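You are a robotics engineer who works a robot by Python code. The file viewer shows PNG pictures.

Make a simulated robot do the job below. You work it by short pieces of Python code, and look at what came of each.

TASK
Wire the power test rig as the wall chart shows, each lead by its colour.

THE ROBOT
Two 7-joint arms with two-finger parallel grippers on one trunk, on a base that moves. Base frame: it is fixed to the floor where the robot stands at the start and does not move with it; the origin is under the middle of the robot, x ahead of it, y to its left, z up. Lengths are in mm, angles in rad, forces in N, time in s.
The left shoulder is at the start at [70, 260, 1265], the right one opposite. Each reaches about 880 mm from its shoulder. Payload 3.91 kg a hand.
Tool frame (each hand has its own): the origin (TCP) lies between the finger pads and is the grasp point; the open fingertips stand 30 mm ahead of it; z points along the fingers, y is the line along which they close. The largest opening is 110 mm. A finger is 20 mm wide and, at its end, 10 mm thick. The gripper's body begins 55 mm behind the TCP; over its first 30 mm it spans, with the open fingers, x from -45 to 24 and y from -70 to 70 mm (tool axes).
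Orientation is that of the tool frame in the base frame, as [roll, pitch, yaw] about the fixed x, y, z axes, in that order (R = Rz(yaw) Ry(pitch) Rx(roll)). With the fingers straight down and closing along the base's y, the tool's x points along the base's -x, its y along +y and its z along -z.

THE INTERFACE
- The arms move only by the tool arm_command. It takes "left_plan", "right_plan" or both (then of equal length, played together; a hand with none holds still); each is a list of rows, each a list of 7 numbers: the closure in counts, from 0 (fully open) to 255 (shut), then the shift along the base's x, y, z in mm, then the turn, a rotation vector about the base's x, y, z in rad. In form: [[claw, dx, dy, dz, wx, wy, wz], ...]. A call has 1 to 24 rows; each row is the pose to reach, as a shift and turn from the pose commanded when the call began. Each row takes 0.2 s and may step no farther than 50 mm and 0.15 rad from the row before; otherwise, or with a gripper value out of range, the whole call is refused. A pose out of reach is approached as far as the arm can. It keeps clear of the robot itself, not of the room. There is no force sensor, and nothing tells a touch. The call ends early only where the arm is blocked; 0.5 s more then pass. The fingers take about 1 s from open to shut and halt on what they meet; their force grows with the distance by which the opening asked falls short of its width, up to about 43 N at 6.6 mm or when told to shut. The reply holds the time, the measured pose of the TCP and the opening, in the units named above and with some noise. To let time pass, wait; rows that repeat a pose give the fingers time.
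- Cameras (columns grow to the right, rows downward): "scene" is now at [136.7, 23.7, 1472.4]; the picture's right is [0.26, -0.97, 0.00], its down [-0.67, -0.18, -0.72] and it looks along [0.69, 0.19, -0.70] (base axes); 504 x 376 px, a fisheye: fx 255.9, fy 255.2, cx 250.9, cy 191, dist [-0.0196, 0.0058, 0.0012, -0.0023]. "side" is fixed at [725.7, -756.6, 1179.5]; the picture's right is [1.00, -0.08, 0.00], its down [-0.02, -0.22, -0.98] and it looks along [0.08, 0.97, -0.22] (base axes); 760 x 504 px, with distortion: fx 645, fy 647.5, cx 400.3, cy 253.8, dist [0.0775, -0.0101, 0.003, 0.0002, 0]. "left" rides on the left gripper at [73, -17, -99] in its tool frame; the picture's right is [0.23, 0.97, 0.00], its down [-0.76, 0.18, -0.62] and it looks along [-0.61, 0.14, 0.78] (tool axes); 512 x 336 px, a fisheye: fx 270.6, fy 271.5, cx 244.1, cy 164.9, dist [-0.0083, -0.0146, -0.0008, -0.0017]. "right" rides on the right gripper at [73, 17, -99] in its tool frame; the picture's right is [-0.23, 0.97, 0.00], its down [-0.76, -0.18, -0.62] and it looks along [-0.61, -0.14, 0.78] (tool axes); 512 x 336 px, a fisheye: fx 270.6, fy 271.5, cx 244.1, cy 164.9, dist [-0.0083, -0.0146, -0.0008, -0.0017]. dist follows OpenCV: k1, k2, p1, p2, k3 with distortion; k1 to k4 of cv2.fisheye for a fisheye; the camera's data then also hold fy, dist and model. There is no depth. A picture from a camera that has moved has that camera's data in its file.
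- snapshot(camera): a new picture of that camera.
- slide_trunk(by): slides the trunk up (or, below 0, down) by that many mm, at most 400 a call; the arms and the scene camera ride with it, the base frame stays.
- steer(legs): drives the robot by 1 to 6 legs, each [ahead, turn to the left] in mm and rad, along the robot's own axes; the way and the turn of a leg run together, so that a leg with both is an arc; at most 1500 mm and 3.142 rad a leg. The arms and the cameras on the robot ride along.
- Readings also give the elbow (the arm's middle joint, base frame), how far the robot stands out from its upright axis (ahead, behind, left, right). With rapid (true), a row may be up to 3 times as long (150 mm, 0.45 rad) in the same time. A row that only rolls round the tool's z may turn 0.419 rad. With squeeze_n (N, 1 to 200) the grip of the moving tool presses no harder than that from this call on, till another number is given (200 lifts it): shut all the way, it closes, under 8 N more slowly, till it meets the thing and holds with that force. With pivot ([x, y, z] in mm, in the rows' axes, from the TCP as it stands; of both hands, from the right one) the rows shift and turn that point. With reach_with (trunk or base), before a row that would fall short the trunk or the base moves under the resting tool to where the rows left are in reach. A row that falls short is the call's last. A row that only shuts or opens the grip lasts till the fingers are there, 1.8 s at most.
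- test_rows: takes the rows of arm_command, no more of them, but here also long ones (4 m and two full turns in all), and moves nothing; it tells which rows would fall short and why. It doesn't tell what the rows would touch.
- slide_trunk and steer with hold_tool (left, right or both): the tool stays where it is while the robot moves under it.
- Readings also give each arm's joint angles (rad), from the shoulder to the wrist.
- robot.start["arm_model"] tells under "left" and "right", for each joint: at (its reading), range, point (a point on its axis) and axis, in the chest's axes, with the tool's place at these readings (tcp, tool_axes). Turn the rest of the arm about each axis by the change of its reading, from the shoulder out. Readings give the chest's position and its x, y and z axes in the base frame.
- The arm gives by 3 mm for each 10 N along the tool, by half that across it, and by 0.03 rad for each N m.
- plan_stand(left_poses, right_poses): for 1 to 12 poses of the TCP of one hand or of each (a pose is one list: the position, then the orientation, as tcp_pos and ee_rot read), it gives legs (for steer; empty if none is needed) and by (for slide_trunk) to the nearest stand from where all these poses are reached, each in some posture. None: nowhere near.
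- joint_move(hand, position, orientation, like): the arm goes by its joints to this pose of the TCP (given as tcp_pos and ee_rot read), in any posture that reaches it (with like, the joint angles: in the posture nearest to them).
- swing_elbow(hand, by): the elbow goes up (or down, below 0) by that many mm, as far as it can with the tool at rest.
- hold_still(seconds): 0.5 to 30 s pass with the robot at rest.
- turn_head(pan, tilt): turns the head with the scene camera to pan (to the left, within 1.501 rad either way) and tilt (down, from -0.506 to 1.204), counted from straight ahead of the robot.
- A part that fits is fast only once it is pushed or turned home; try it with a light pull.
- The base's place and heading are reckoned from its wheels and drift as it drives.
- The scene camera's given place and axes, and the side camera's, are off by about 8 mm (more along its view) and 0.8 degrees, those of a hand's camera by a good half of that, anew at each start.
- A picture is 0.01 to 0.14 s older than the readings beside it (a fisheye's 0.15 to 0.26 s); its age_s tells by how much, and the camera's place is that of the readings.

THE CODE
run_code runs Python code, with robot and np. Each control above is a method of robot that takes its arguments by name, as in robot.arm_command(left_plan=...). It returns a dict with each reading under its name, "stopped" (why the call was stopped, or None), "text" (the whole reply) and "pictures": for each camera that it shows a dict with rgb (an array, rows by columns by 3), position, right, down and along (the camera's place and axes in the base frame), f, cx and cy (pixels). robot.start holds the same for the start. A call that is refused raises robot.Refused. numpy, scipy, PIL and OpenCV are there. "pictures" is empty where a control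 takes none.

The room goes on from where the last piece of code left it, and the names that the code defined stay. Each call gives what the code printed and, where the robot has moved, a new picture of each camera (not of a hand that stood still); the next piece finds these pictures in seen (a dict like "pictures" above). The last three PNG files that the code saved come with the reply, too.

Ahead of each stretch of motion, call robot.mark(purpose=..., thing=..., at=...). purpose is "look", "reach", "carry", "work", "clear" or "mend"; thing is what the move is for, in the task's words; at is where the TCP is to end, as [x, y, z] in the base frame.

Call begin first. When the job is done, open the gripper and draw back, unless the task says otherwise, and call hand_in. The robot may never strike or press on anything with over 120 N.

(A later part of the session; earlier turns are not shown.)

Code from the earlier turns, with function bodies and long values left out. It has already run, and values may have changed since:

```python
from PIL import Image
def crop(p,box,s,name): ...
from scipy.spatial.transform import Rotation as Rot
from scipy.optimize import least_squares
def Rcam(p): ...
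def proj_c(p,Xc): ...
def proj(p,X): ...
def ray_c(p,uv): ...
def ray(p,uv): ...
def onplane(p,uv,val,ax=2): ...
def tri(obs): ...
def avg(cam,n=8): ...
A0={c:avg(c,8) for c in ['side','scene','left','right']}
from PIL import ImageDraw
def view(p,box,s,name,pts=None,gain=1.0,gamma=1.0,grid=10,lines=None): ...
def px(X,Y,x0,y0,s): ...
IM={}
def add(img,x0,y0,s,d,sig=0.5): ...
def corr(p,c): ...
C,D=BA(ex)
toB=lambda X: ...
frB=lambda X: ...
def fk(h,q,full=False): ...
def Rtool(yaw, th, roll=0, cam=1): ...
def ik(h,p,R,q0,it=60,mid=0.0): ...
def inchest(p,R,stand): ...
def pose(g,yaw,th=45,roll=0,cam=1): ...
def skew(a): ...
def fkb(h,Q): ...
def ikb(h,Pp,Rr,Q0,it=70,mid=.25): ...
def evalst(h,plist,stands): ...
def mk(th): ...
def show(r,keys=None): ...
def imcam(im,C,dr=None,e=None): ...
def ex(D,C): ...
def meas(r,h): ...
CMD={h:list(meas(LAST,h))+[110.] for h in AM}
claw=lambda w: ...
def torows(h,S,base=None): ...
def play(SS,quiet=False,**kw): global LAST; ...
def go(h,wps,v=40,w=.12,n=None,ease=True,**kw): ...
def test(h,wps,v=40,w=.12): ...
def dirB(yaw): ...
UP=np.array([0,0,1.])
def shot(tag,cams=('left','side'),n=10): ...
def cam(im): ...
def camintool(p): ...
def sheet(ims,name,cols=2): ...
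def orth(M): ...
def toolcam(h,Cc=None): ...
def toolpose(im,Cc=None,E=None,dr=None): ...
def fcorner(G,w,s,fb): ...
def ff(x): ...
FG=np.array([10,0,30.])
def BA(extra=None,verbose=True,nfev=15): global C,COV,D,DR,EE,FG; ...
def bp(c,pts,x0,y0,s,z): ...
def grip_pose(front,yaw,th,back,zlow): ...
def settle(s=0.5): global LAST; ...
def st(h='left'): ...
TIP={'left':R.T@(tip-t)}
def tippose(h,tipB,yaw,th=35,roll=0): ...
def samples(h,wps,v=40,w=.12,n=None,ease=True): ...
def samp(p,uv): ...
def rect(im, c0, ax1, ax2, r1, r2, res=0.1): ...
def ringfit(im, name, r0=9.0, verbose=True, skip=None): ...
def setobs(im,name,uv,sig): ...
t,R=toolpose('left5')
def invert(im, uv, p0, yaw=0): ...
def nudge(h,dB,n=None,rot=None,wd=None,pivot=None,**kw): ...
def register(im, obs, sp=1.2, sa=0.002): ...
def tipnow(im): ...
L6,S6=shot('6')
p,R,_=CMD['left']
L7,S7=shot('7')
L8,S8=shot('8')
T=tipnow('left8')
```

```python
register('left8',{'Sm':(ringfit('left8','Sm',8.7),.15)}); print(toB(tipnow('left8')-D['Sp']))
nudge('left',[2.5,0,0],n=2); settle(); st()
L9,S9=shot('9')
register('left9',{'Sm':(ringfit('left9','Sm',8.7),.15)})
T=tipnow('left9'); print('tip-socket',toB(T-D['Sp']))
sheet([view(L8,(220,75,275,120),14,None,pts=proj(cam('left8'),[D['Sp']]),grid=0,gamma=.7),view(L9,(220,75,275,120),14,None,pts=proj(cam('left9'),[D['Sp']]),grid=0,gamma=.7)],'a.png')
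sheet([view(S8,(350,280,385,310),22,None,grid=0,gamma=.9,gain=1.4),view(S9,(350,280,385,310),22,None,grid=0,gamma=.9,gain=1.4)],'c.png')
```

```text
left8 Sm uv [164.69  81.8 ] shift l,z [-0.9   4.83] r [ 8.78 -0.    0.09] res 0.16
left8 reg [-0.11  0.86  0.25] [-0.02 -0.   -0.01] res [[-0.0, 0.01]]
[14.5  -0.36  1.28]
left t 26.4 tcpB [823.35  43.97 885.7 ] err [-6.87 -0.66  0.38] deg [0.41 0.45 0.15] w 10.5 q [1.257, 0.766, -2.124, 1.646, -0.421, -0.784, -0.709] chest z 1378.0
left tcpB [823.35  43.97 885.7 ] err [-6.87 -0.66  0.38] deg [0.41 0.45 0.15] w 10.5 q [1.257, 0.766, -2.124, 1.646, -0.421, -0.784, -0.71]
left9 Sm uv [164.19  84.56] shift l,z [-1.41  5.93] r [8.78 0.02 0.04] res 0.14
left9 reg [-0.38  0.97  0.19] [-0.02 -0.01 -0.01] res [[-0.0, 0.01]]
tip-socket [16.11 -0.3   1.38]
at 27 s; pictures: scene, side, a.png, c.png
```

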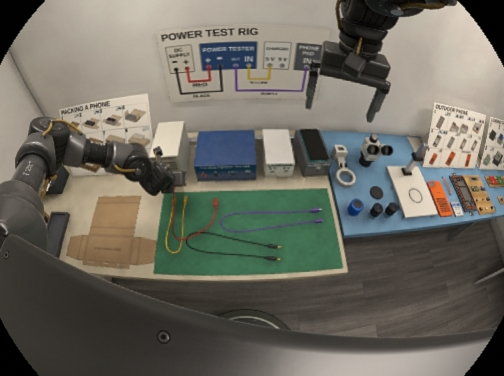

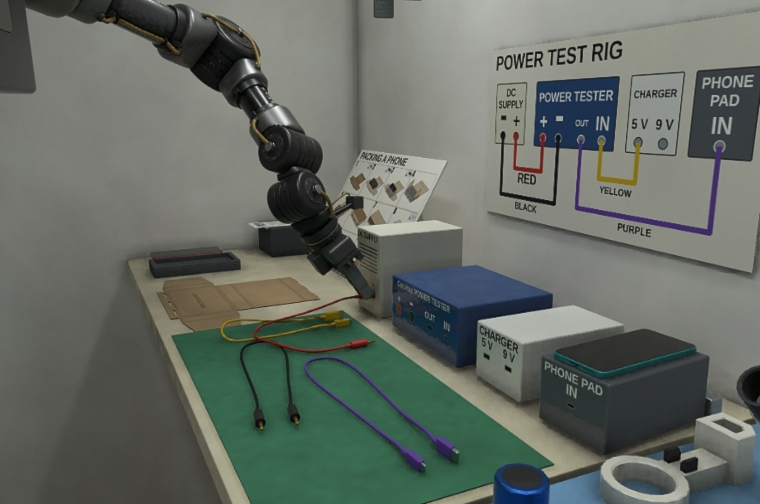

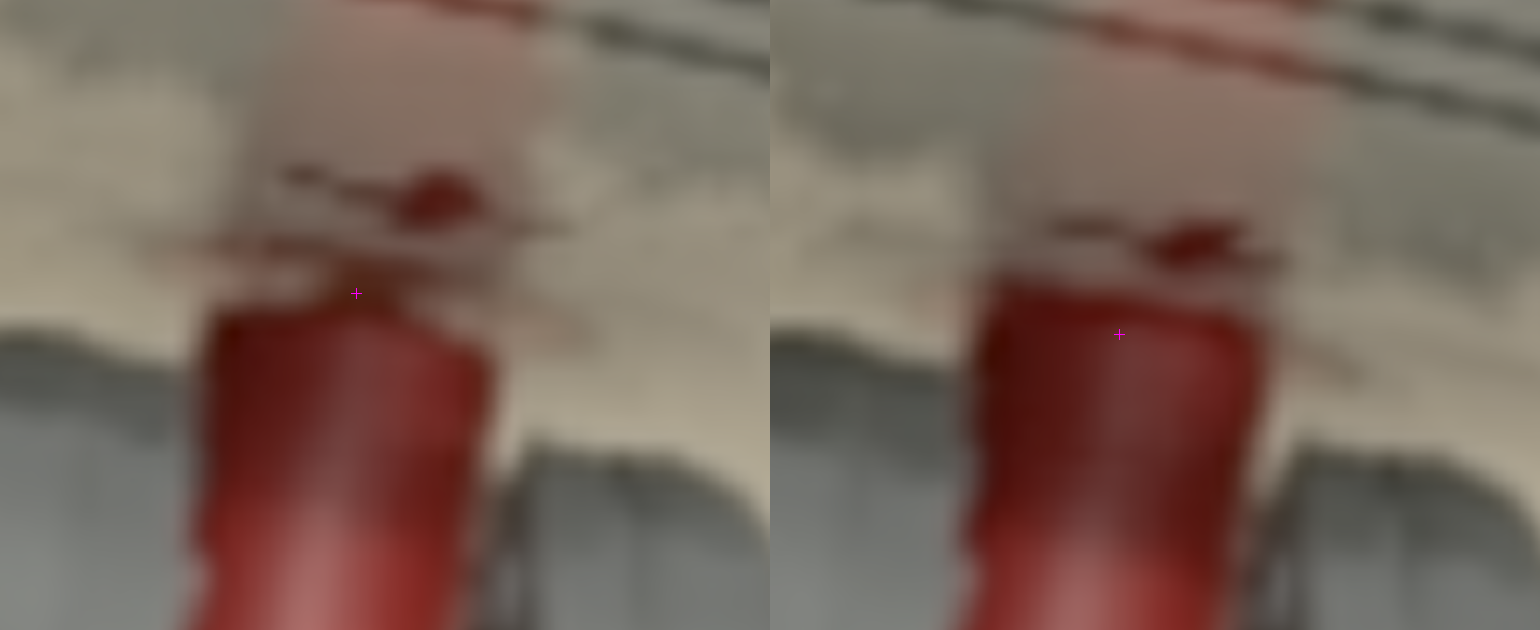

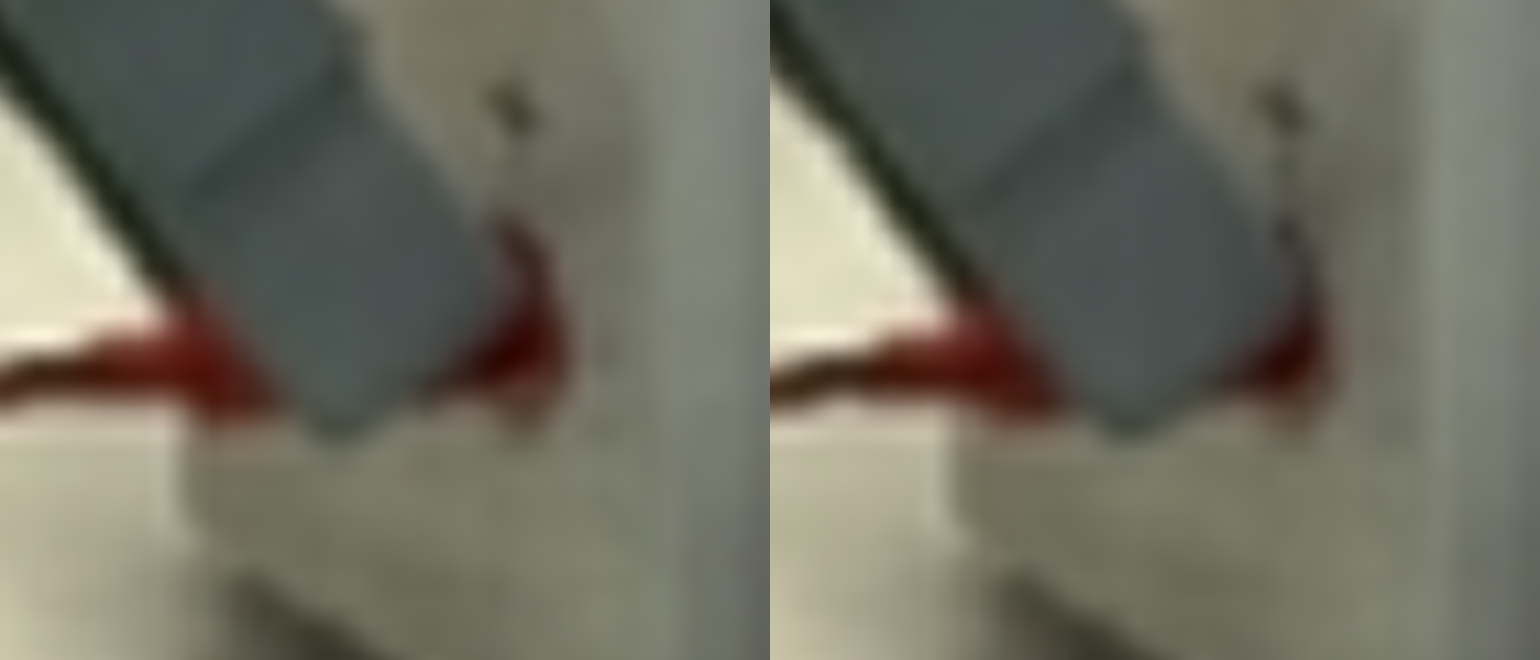

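```python
nudge('left',[-6.0,0,0],n=2); settle(); st()
L10,S10=shot('10')
register('left10',{'Sm':(ringfit('left10','Sm',8.7),.15)})
T=tipnow('left10'); print('tip-socket',toB(T-D['Sp']))
sheet([view(L9,(220,75,275,120),14,None,pts=proj(cam('left9'),[D['Sp']]),grid=0,gamma=.7),view(L10,(220,75,275,120),14,None,pts=proj(cam('left10'),[D['Sp']]),grid=0,gamma=.7)],'a.png')
view(S10,(220,290,420,400),7,'c.png',grid=0,gamma=.8)
view(L7,(350,180,450,250),10,'b.png',grid=0,gamma=.8)
```

```text
left t 27.6 tcpB [823.12  43.95 885.3 ] err [-1.09 -0.68 -0.02] deg [ 0.26 -0.24  0.34] w 10.5 q [1.253, 0.77, -2.126, 1.658, -0.407, -0.803, -0.714] chest z 1377.2
left tcpB [823.09  43.86 885.3 ] err [-1.13 -0.77 -0.02] deg [ 0.26 -0.24  0.34] w 10.5 q [1.253, 0.77, -2.126, 1.656, -0.405, -0.803, -0.716]
left10 Sm uv [164.02  84.23] shift l,z [-0.18  2.89] r [ 9.06 -0.04  0.1 ] res 0.12
left10 reg [0.25 0.55 0.25] [-0.01  0.01 -0.  ] res [[0.0, 0.01]]
tip-socket [16.12 -0.36  1.54]
at 28 s; pictures: scene, side, a.png, c.png, b.png
```

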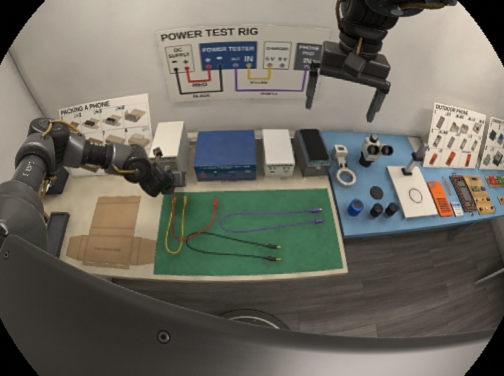

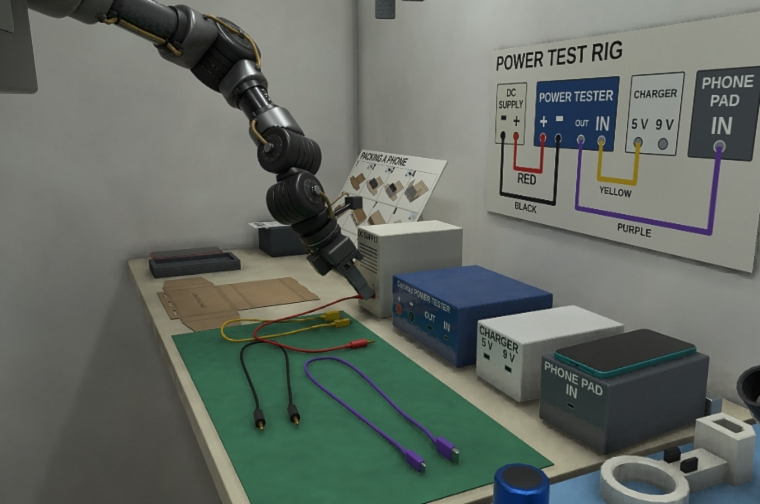

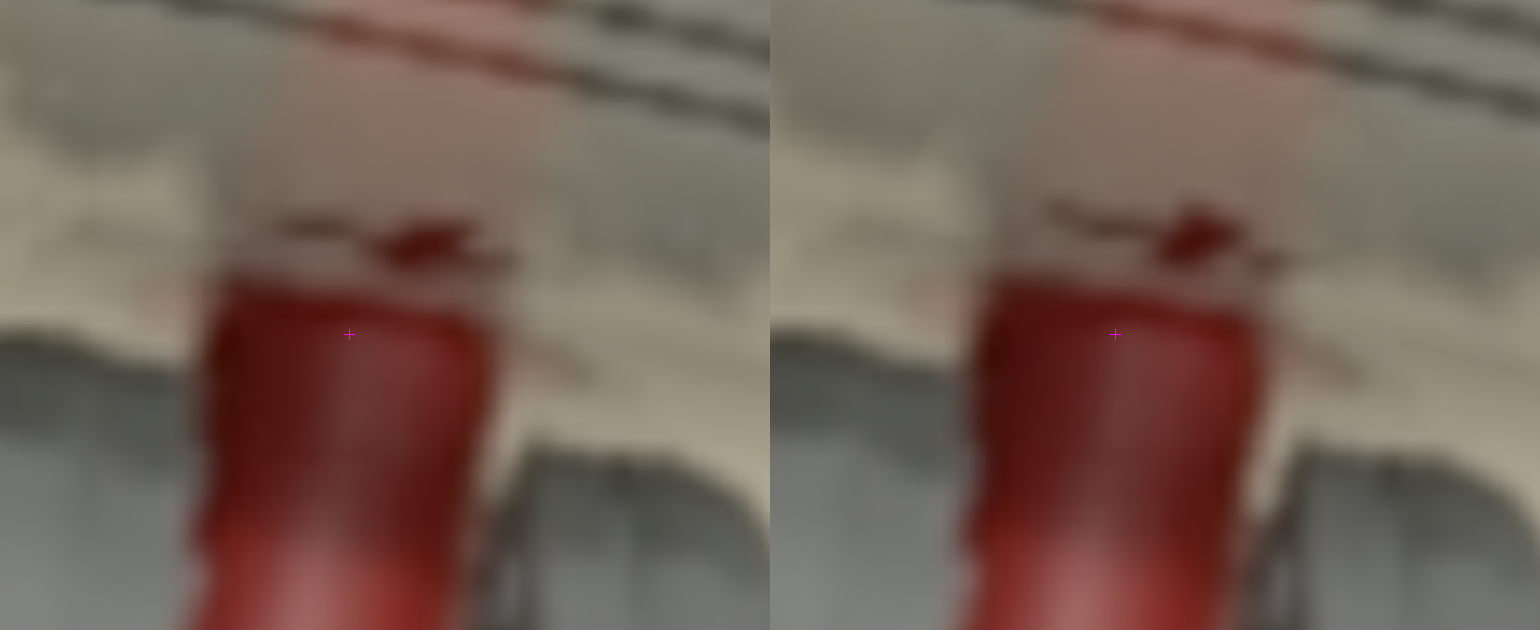

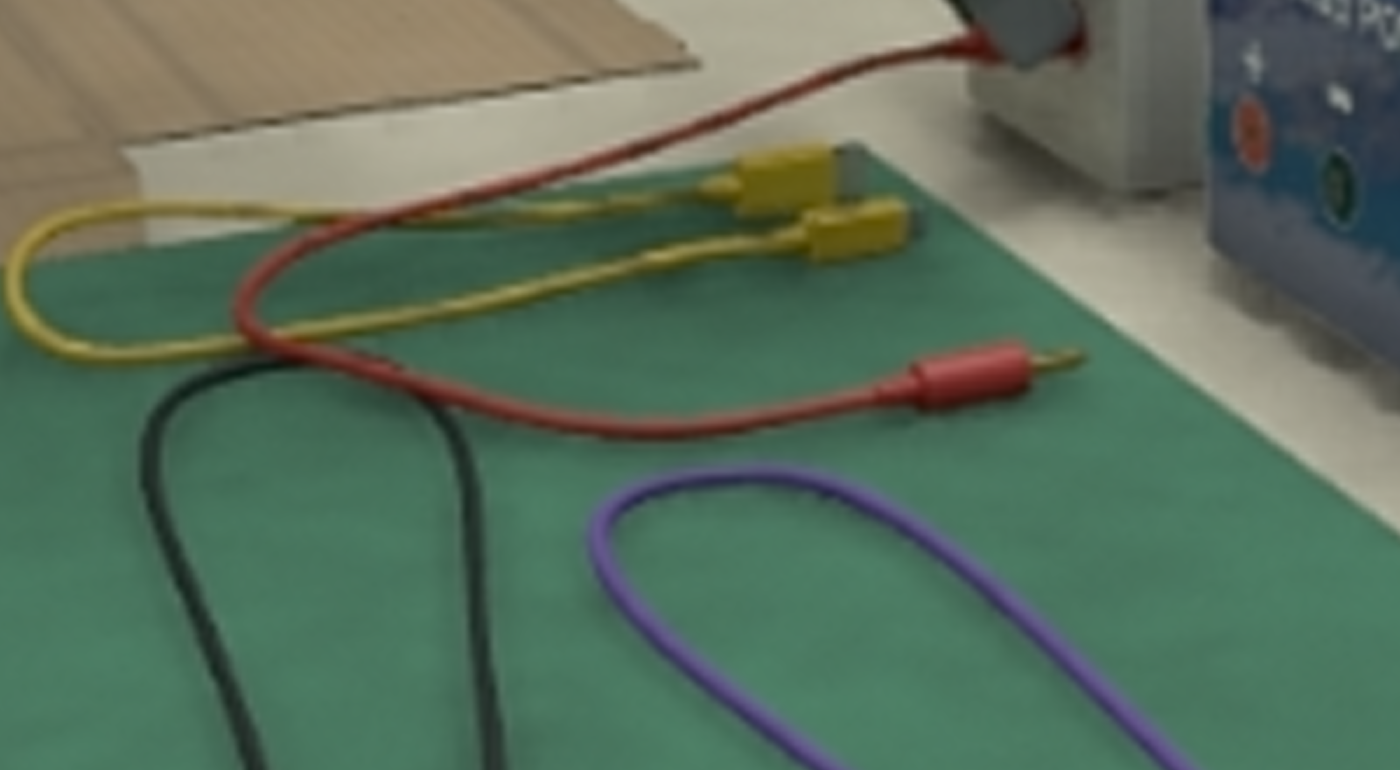

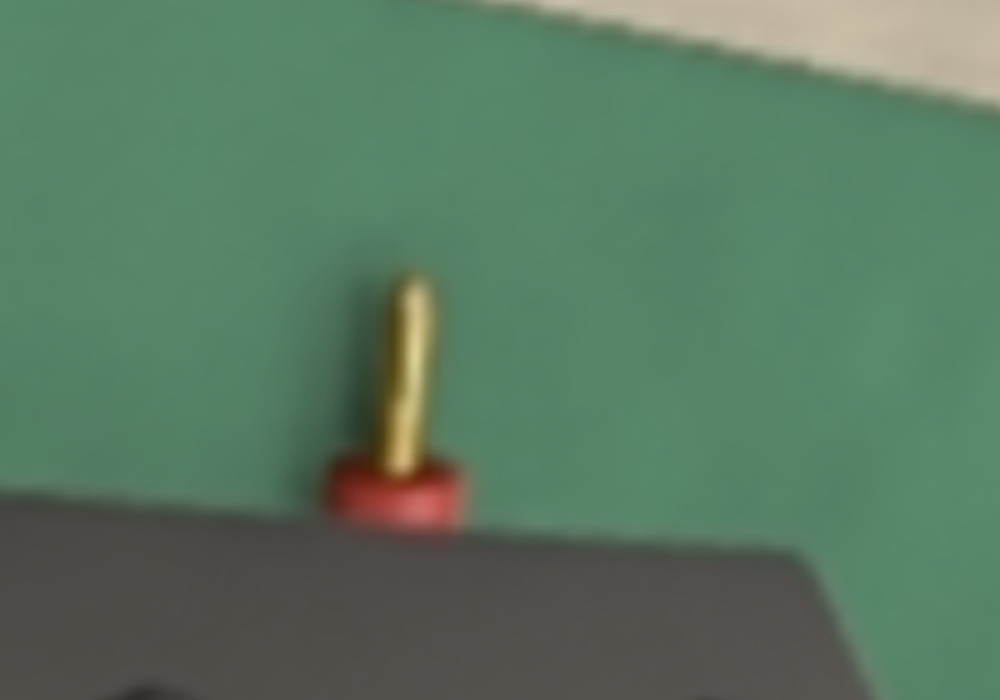

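```python
SC10,=shot('10',('scene',))
def topview(im,z,n0=500,n1=880,l0=-520,l1=130,res=.45,name='a.png',gamma=.8,pts=None):
    a=np.arange(l1,l0,-res); b=np.arange(n1,n0,-res); A,B=np.meshgrid(a,b)
    X=frB(np.c_[B.ravel(),A.ravel(),np.full(A.size,z)]); uv=proj(cam(im),X).reshape(*A.shape,2)
    I=255*np.clip(samp(IM[im][1],uv)/255,0,1)**gamma; o=Image.fromarray(I.astype(np.uint8)); d=ImageDraw.Draw(o)
    stp=50 if l1-l0>250 else 10
    for l in range(int(np.ceil(l0/stp))*stp,int(l1),stp):
        d.text(((l1-l)/res,2),str(l),fill=(255,255,0))
        for n in range(int(np.ceil(n0/stp))*stp,int(n1),stp):
            x,y=(l1-l)/res,(n1-n)/res; d.ellipse([x-1,y-1,x+1,y+1],fill=(0,255,255)); d.text((2,y),str(n),fill=(255,255,0))
    if pts is not None:
        for q in np.atleast_2d(pts):
            x,y=(l1-q[1])/res,(n1-q[0])/res; d.line([x-5,y,x+5,y],fill=(255,0,255)); d.line([x,y-5,x,y+5],fill=(255,0,255))
    if name: o.save(name)
    return o
topview('scene10',826); topview('scene1',826,name='b.png')
sheet([view(A0['side'],(395,425,470,480),10,None,grid=0,gamma=.8),view(S10,(395,425,470,480),10,None,grid=0,gamma=.8),view(A0['side'],(300,295,375,350),10,None,grid=0,gamma=.8),view(S10,(300,295,375,350),10,None,grid=0,gamma=.8)],'c.png')
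```

```text
at 28 s; pictures: a.png, b.png, c.png
```

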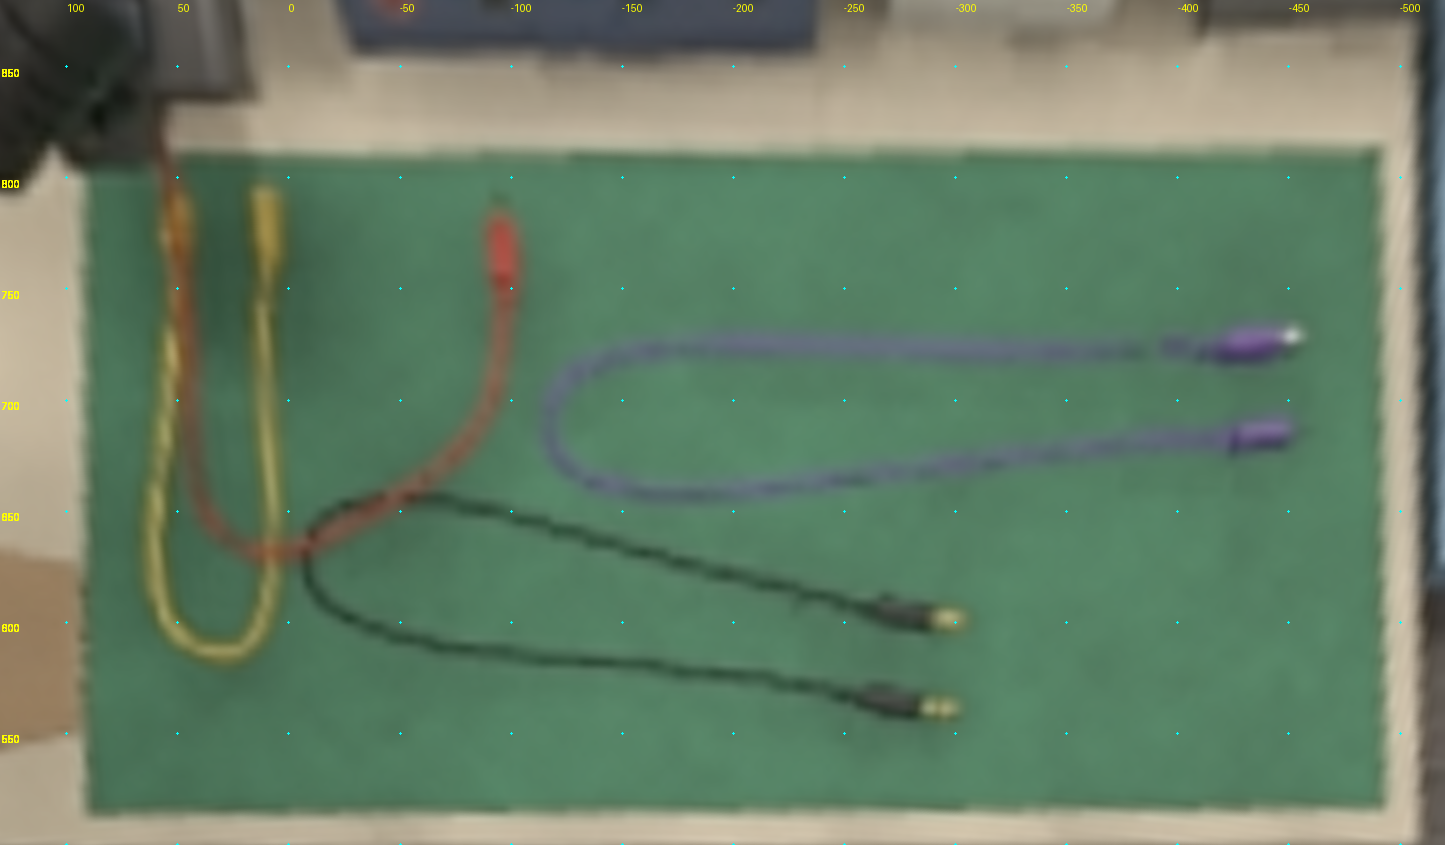

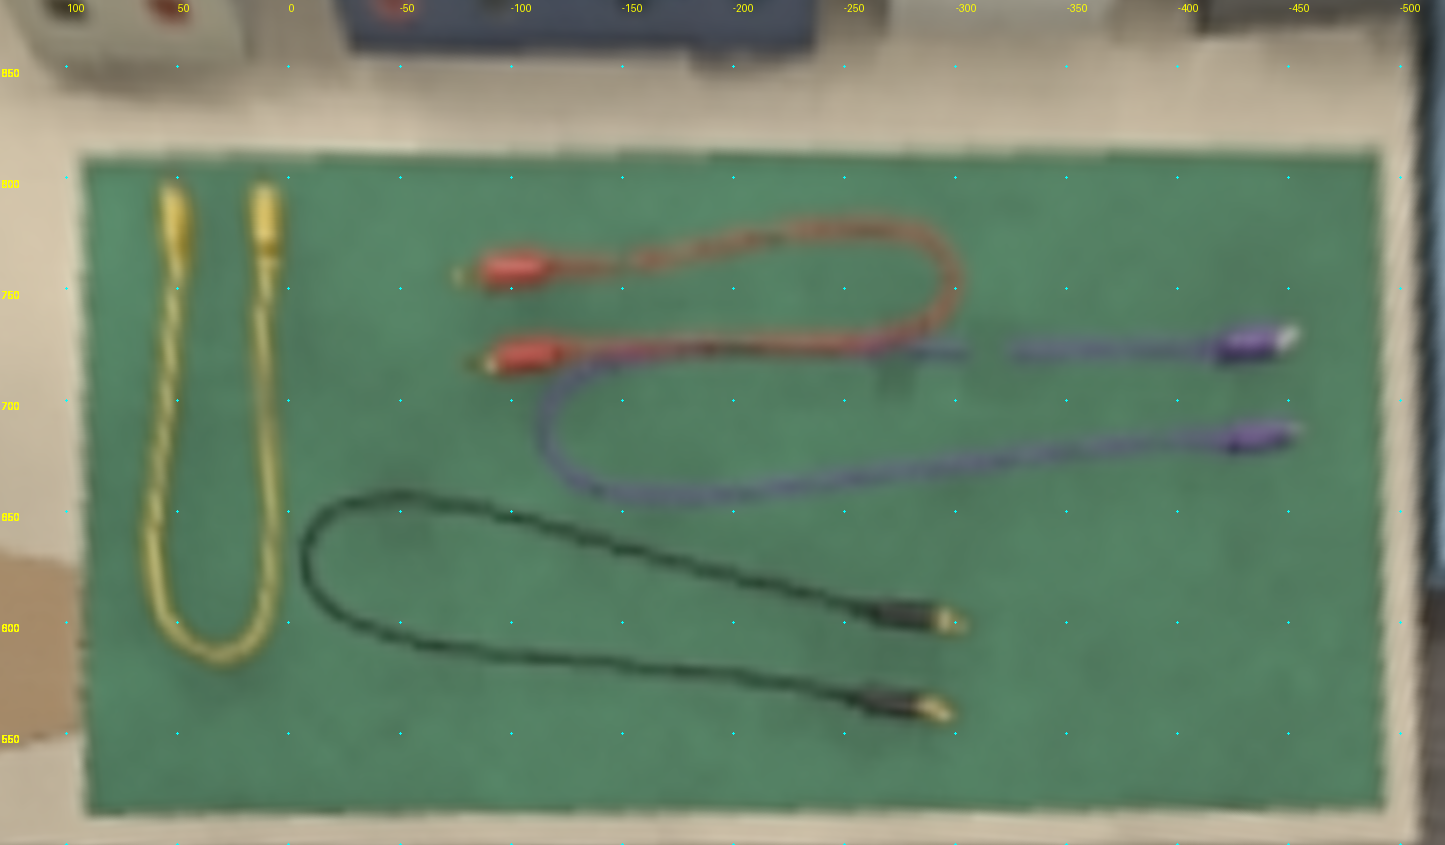

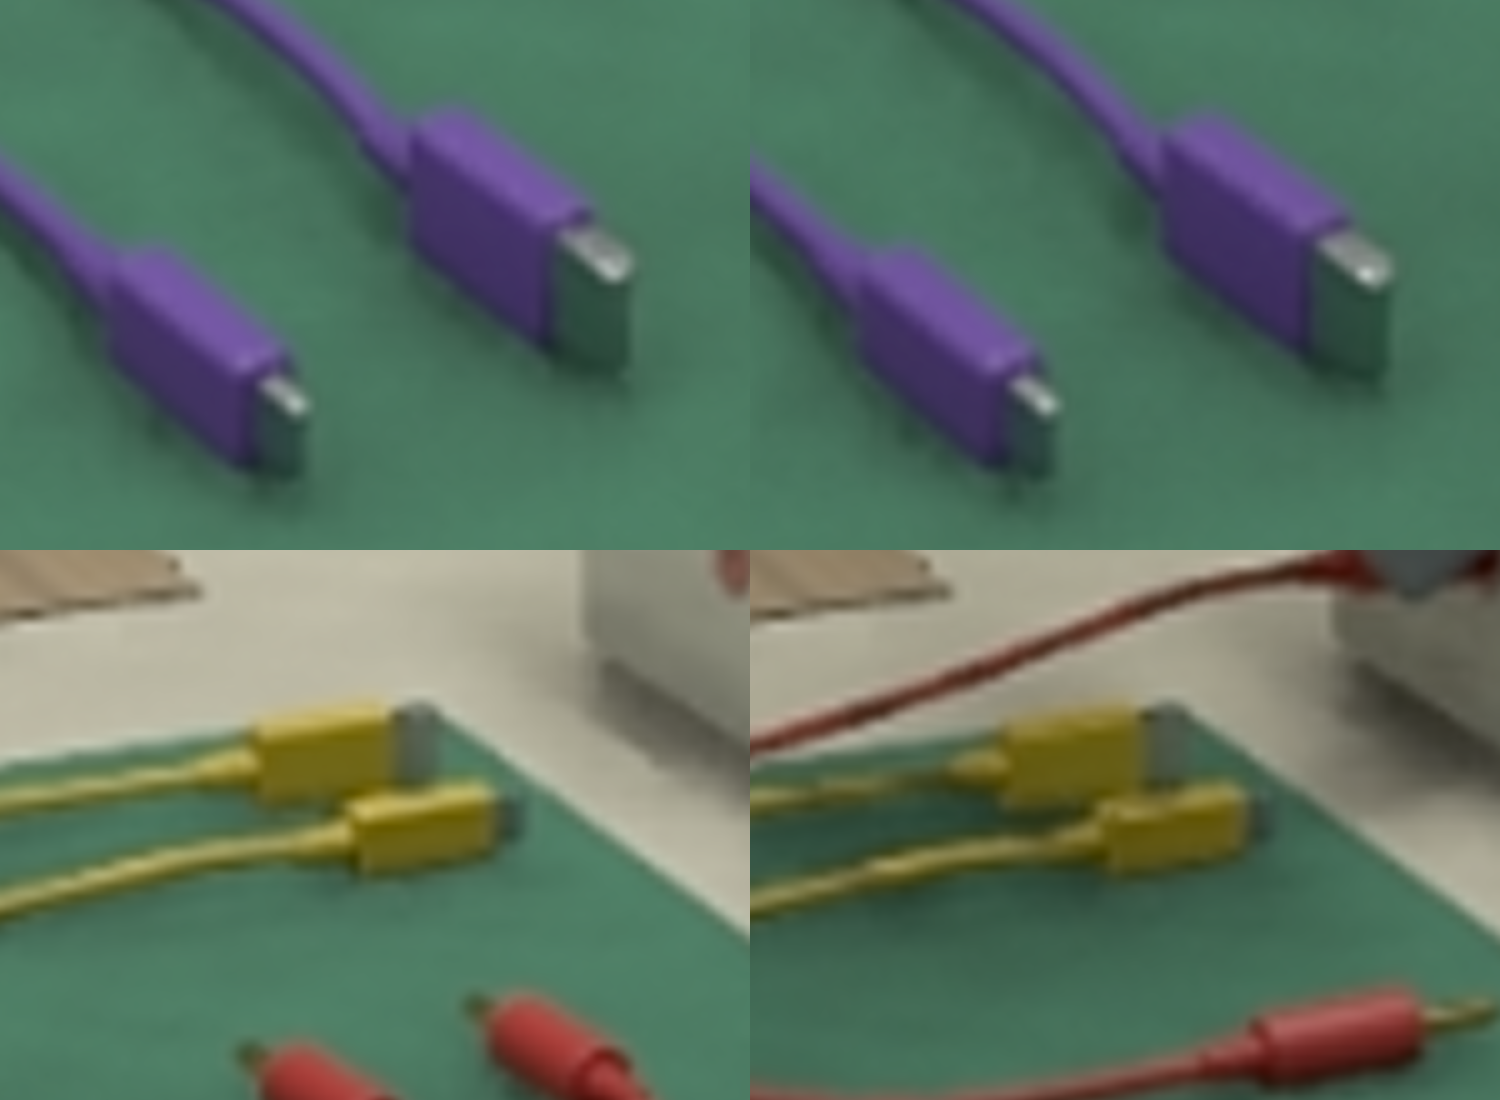

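```python
T2,e=tri([(cam('left7'),px(414,268,350,180,10)),(cam('side10'),px(1087,355,220,290,7))]); print(toB(T2),e)
print(bp(cam('left7'),[(414,268),(328,482),(466,494)],350,180,10,826.7), bp(cam('side10'),[(1087,355),(1028,367),(918,388)],220,290,7,826.7))
front=frB([778.5,-94.6,826.7]); yaw=3.5
pg,Rg=grip_pose(front,yaw,35,18.5,821.6)
p,R,_=CMD['left']
robot.mark(purpose='clear',thing='red lead, first plug',at=(p-35*R[:,2]).tolist())
play({'left':[(p+frB([1,0,0]),R,24)]},quiet=True)
robot.mark(purpose='reach',thing='red lead, second plug',at=pg.tolist())
go('left',[(p-32*R[:,2],R,24),(pg+frB([0,45,72]),Rg,26),(pg+frB([-4,0,30]),Rg,26)],v=25)
settle(); st(); L11,S11=shot('11')
register('left11',{n:(ringfit('left11',n,8.5),.2) for n in ['Tp']})
view(L11,(170,50,340,200),7,'a.png',grid=0,gamma=.8)
view(S11,(300,270,420,370),10,'c.png',grid=0,gamma=.8)
```

```text
[794.69 -90.95 824.99] [[0.8, -1.1], [-0.7, 0.1]]
[[ 793.9   -88.94  826.7 ]
 [ 775.88  -85.26  826.7 ]
 [ 775.8  -101.11  826.7 ]] [[793.99 -95.08 826.7 ]
 [778.96 -96.19 826.7 ]
 [751.9  -97.4  826.7 ]]
left t 31.1 tcpB [744.24 -97.75 881.9 ] err [-2.86 -1.47  0.62] deg [-0.17  0.04  0.02] w 25.5 q [1.145, 0.412, -1.939, 1.712, -1.052, -1.068, -0.037] chest z 1376.4
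left tcpB [744.24 -97.75 881.8 ] err [-2.86 -1.47  0.52] deg [-0.21 -0.02 -0.18] w 25.5 q [1.147, 0.414, -1.939, 1.712, -1.047, -1.068, -0.04]
code26:17: RuntimeWarning: invalid value encountered in divide
  G=np.linalg.norm(np.gradient(cv2.GaussianBlur(I,(7,1),0),axis=1),axis=2); w=G**4; re=(w*rs).sum(1)/w.sum(1)
Traceback (most recent call last):
  File "code34", line 12, in <module>
    register('left11',{n:(ringfit('left11',n,8.5),.2) for n in ['Tp']})
                          ~~~~~~~^^^^^^^^^^^^^^^^
  File "code26", line 19, in ringfit
    s=least_squares(lambda x:A@x-re,[0,0,r0,0,0],loss='cauchy',f_scale=.2); c0=c0+s.x[0]*(-ll_)+s.x[1]*UP
ValueError: Residuals are not finite in the initial point.
at 32 s; pictures: scene, left, side
```

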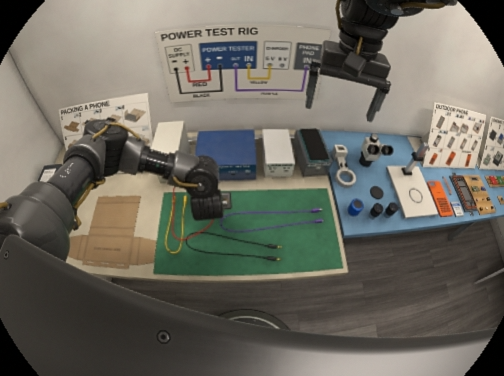

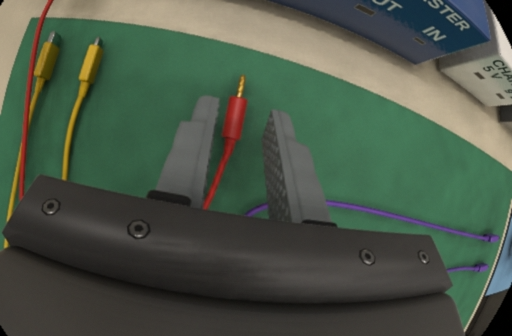

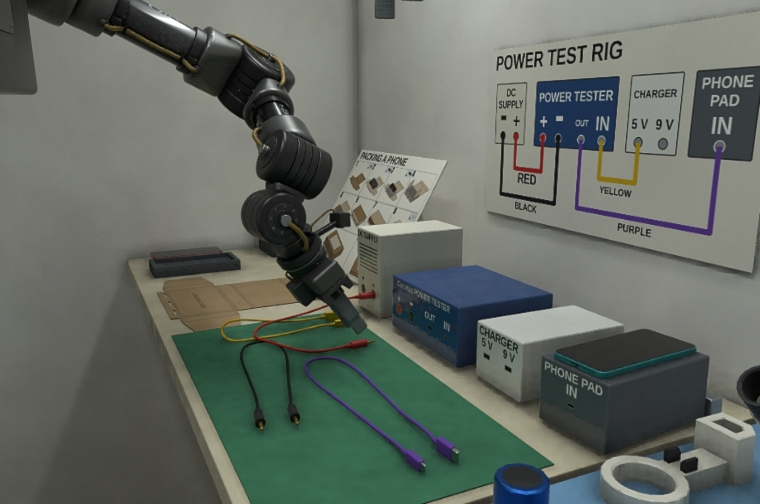

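```python
view(L11,(170,50,340,200),7,'a.png',grid=0,gamma=.8)
view(S11,(300,270,420,370),10,'c.png',grid=0,gamma=.8)
view(L11,(15,5,135,115),11,'b.png',grid=0,gamma=.8)
t,R=toolpose('left11'); print(toB(t),toB(CMD['left'][0]))
```

```text
[744.29 -98.6  880.98] [747.09 -96.28 881.28]
at 32 s; pictures: a.png, c.png, b.png
```

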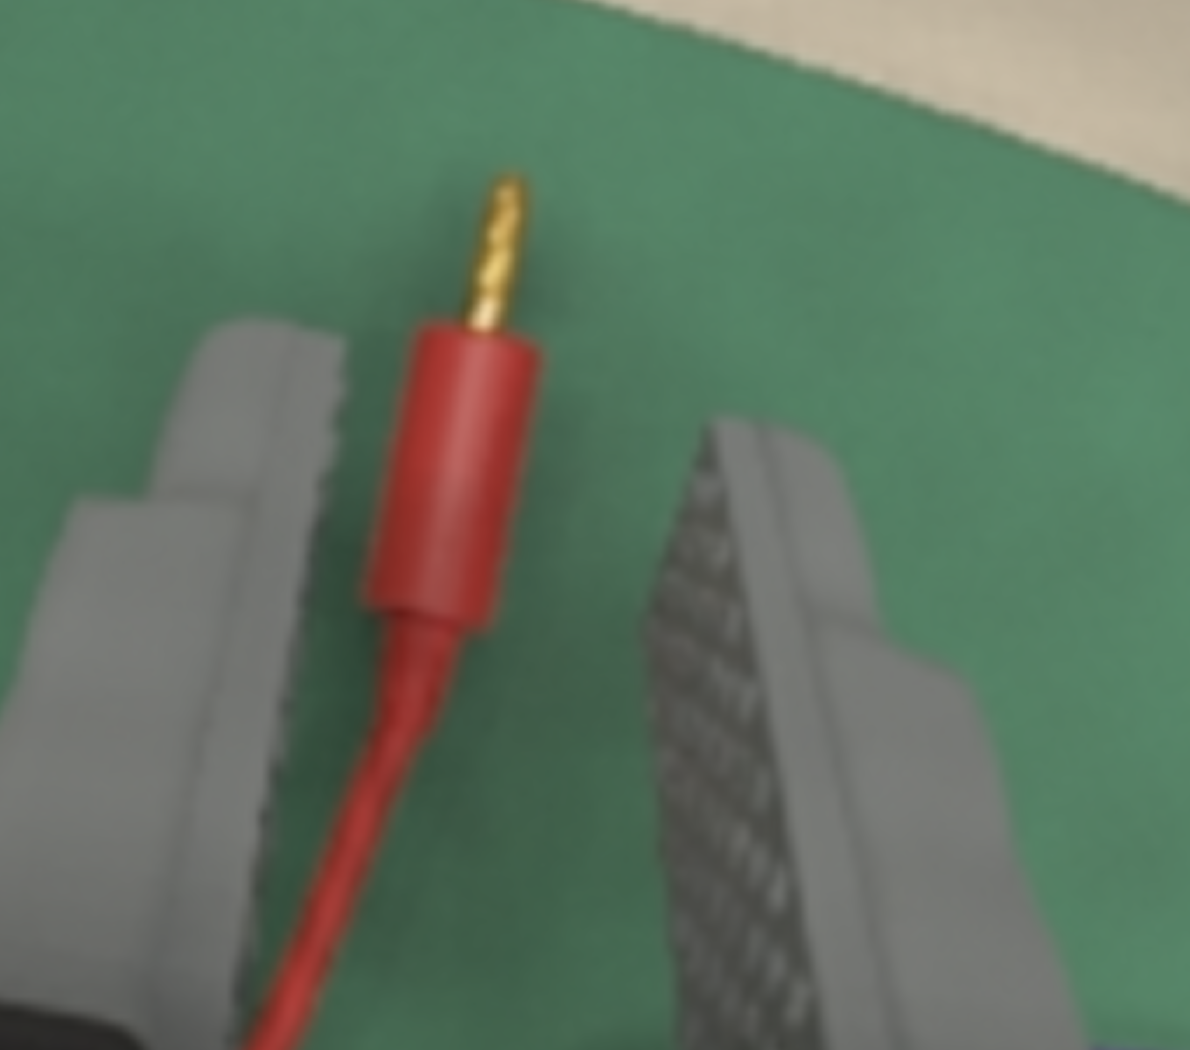

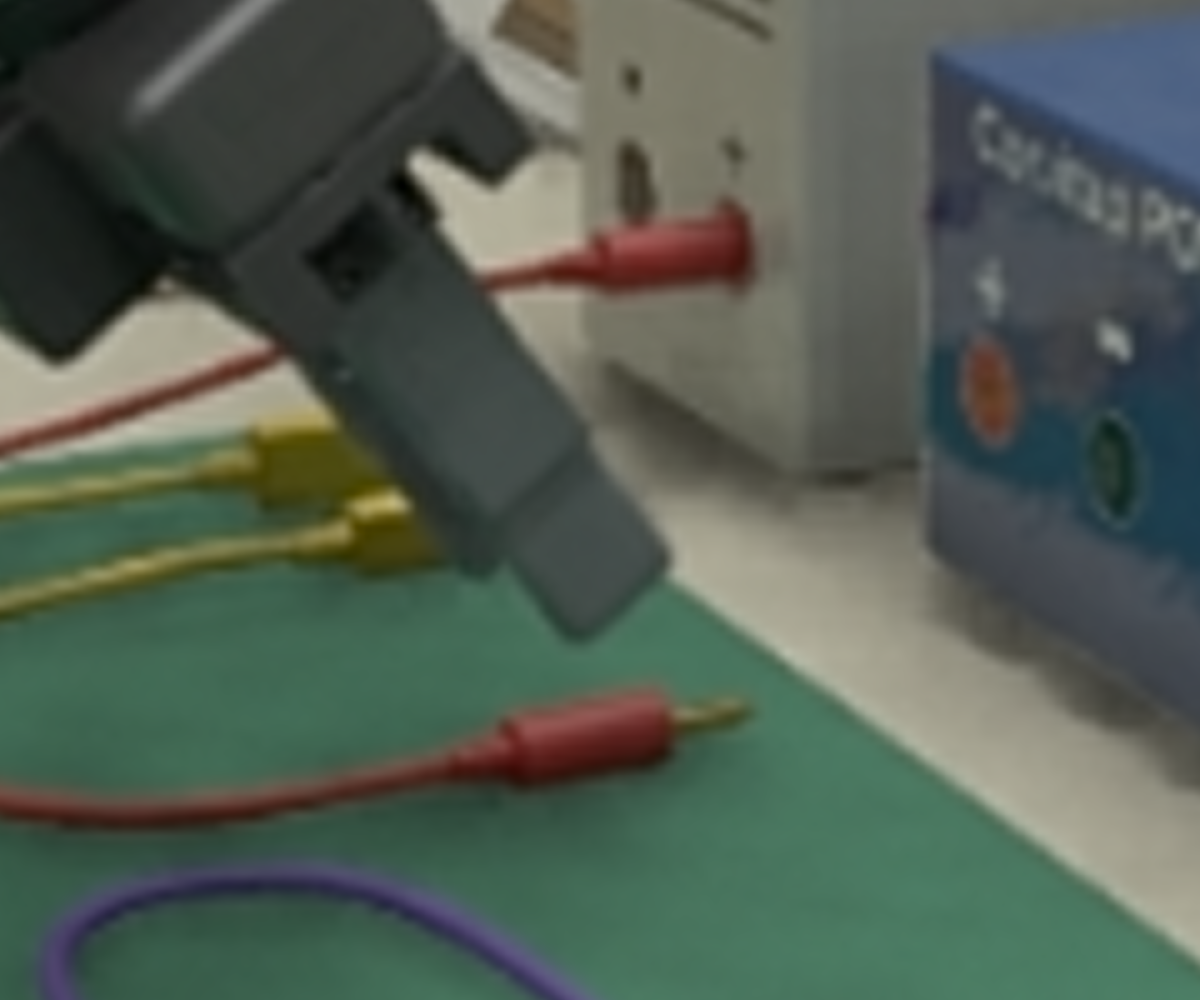

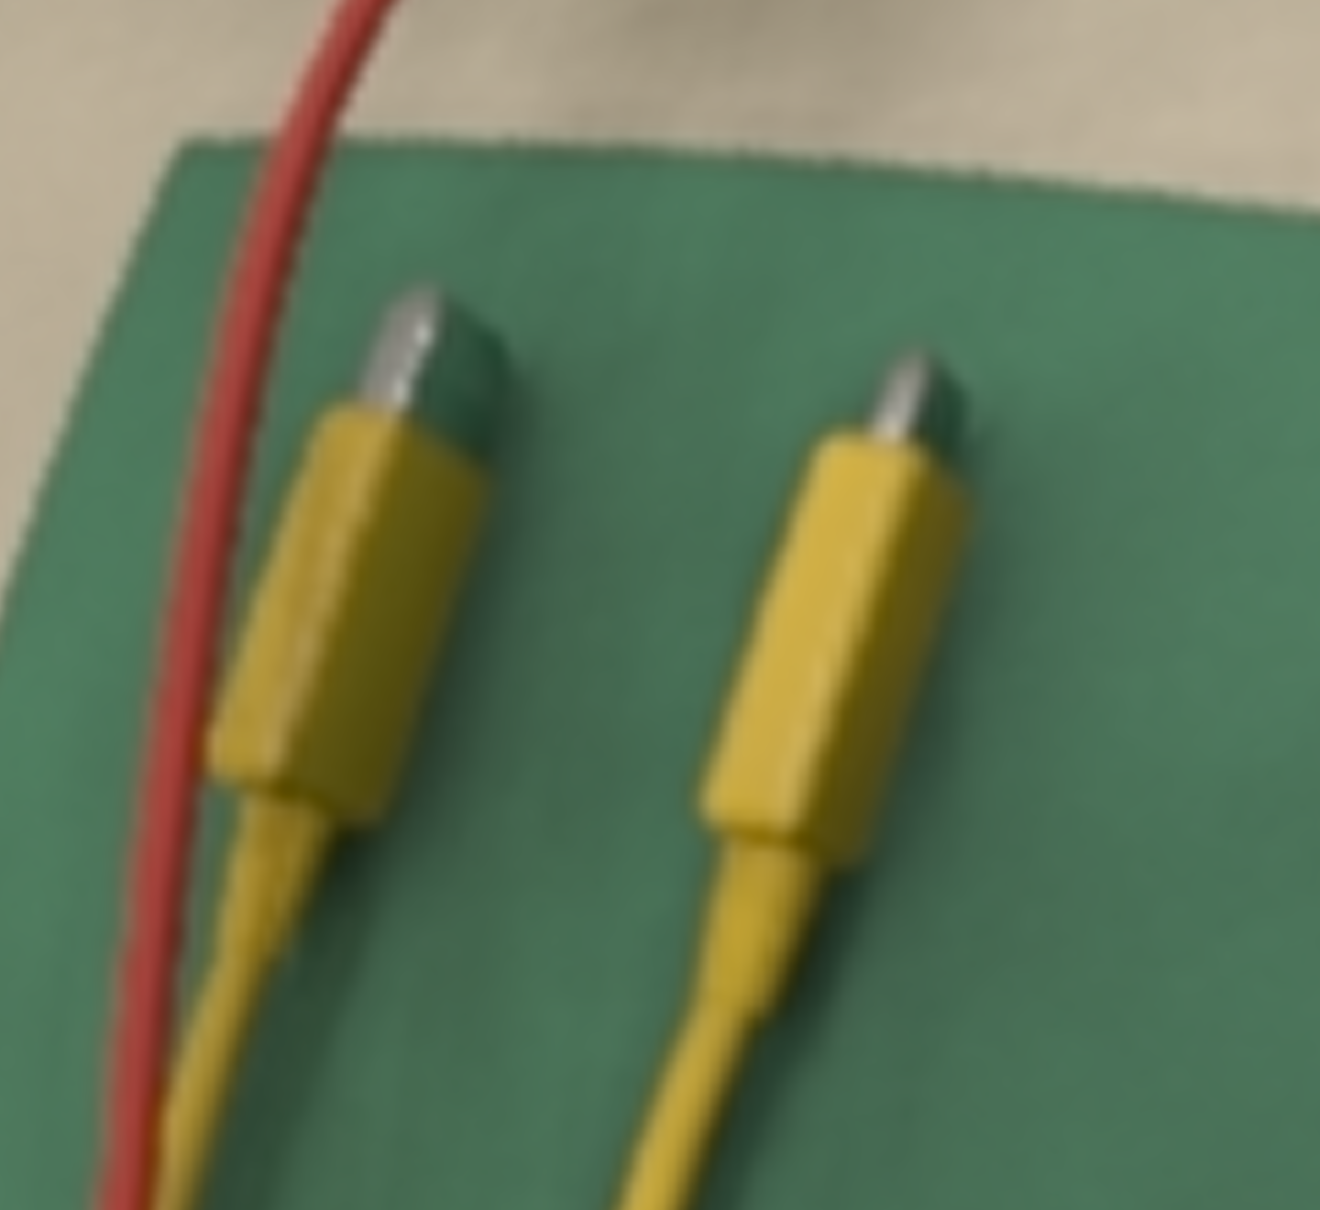

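```python
def plan_grip(im,fl,fr,rl,rr,box,zc,th=35,back=18.5,zlow=821.8,tip=None):
    c=cam(im); Q=onplane(c,[px(*q,*box) for q in (fl,fr,rl,rr)],zc); f=Q[:2].mean(0); b=Q[2:].mean(0); d=toB(f-b)
    yaw=np.degrees(np.arctan2(d[1],d[0])); print('front',toB(f),'yaw',yaw,'len',np.linalg.norm(d),'width',np.linalg.norm(Q[0]-Q[1]),np.linalg.norm(Q[2]-Q[3]))
    pg,Rg=grip_pose(f,yaw,th,back,zlow); h=IM[im][0]
    t,R=toolpose(im); off=CMD[h][0]-t; off[2]=CMD[h][0][2]-(t[2]+IM[im][1]['tcp'][0][2])/2; print('cmd - true',toB(off))
    return pg+off,Rg
pg,Rg=plan_grip('left11',(419,328),(543,349),(367,600),(489,628),(170,50,7),826.7,zlow=822.2)
print(toB(pg-CMD['left'][0]))
robot.mark(purpose='reach',thing='red lead, second plug',at=pg.tolist())
go('left',[(pg+10*UP,Rg,24),(pg,Rg,24)],v=12); st()
play({'left':[(pg,Rg,0)]}); settle(); st()
L12,S12=shot('12')
t,R=toolpose('left12'); print(toB(t),toB(t+R@fcorner(FG,0,0,-1)))
view(L12,(200,55,300,165),10,'a.png',pts=proj(toolcam('left'),[TIP['left']]),grid=0,gamma=.8)
view(S12,(320,310,400,370),14,'c.png',pts=proj(cam('side12'),[t+R@TIP['left']]),grid=0,gamma=.8)
```

```text
front [777.86 -95.57 826.7 ] yaw 3.181489271458399 len 25.59292784403204 width 11.476934788814058 11.30510413298767
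cmd - true [ 2.8   2.32 -0.11]
[  6.15   1.51 -29.51]
left t 32.9 tcpB [751.23 -95.42 852.4 ] err [-2.01 -0.65  0.63] deg [-0.12  0.04  0.26] w 24.6 q [1.129, 0.403, -2.016, 1.621, -0.846, -1.04, -0.18] chest z 1376.4
left tcpB [751.23 -95.42 852.4 ] err [-2.01 -0.65  0.63] deg [-0.12  0.04  0.26] w 24.6 q [1.129, 0.403, -2.016, 1.621, -0.846, -1.04, -0.18]
left t 33.4 tcpB [751.01 -95.44 852.4 ] err [-2.23 -0.67  0.63] deg [-0.03  0.05  0.32] w 10.3 q [1.129, 0.401, -2.016, 1.621, -0.848, -1.04, -0.18] chest z 1376.4
left tcpB [751.23 -95.42 852.4 ] err [-2.01 -0.65  0.63] deg [-0.12  0.04  0.26] w 10.3 q [1.129, 0.403, -2.016, 1.621, -0.846, -1.04, -0.18]
[752.14 -94.93 851.83] [761.11 -94.4  822.16]
at 34 s; pictures: scene, left, side, a.png, c.png
```

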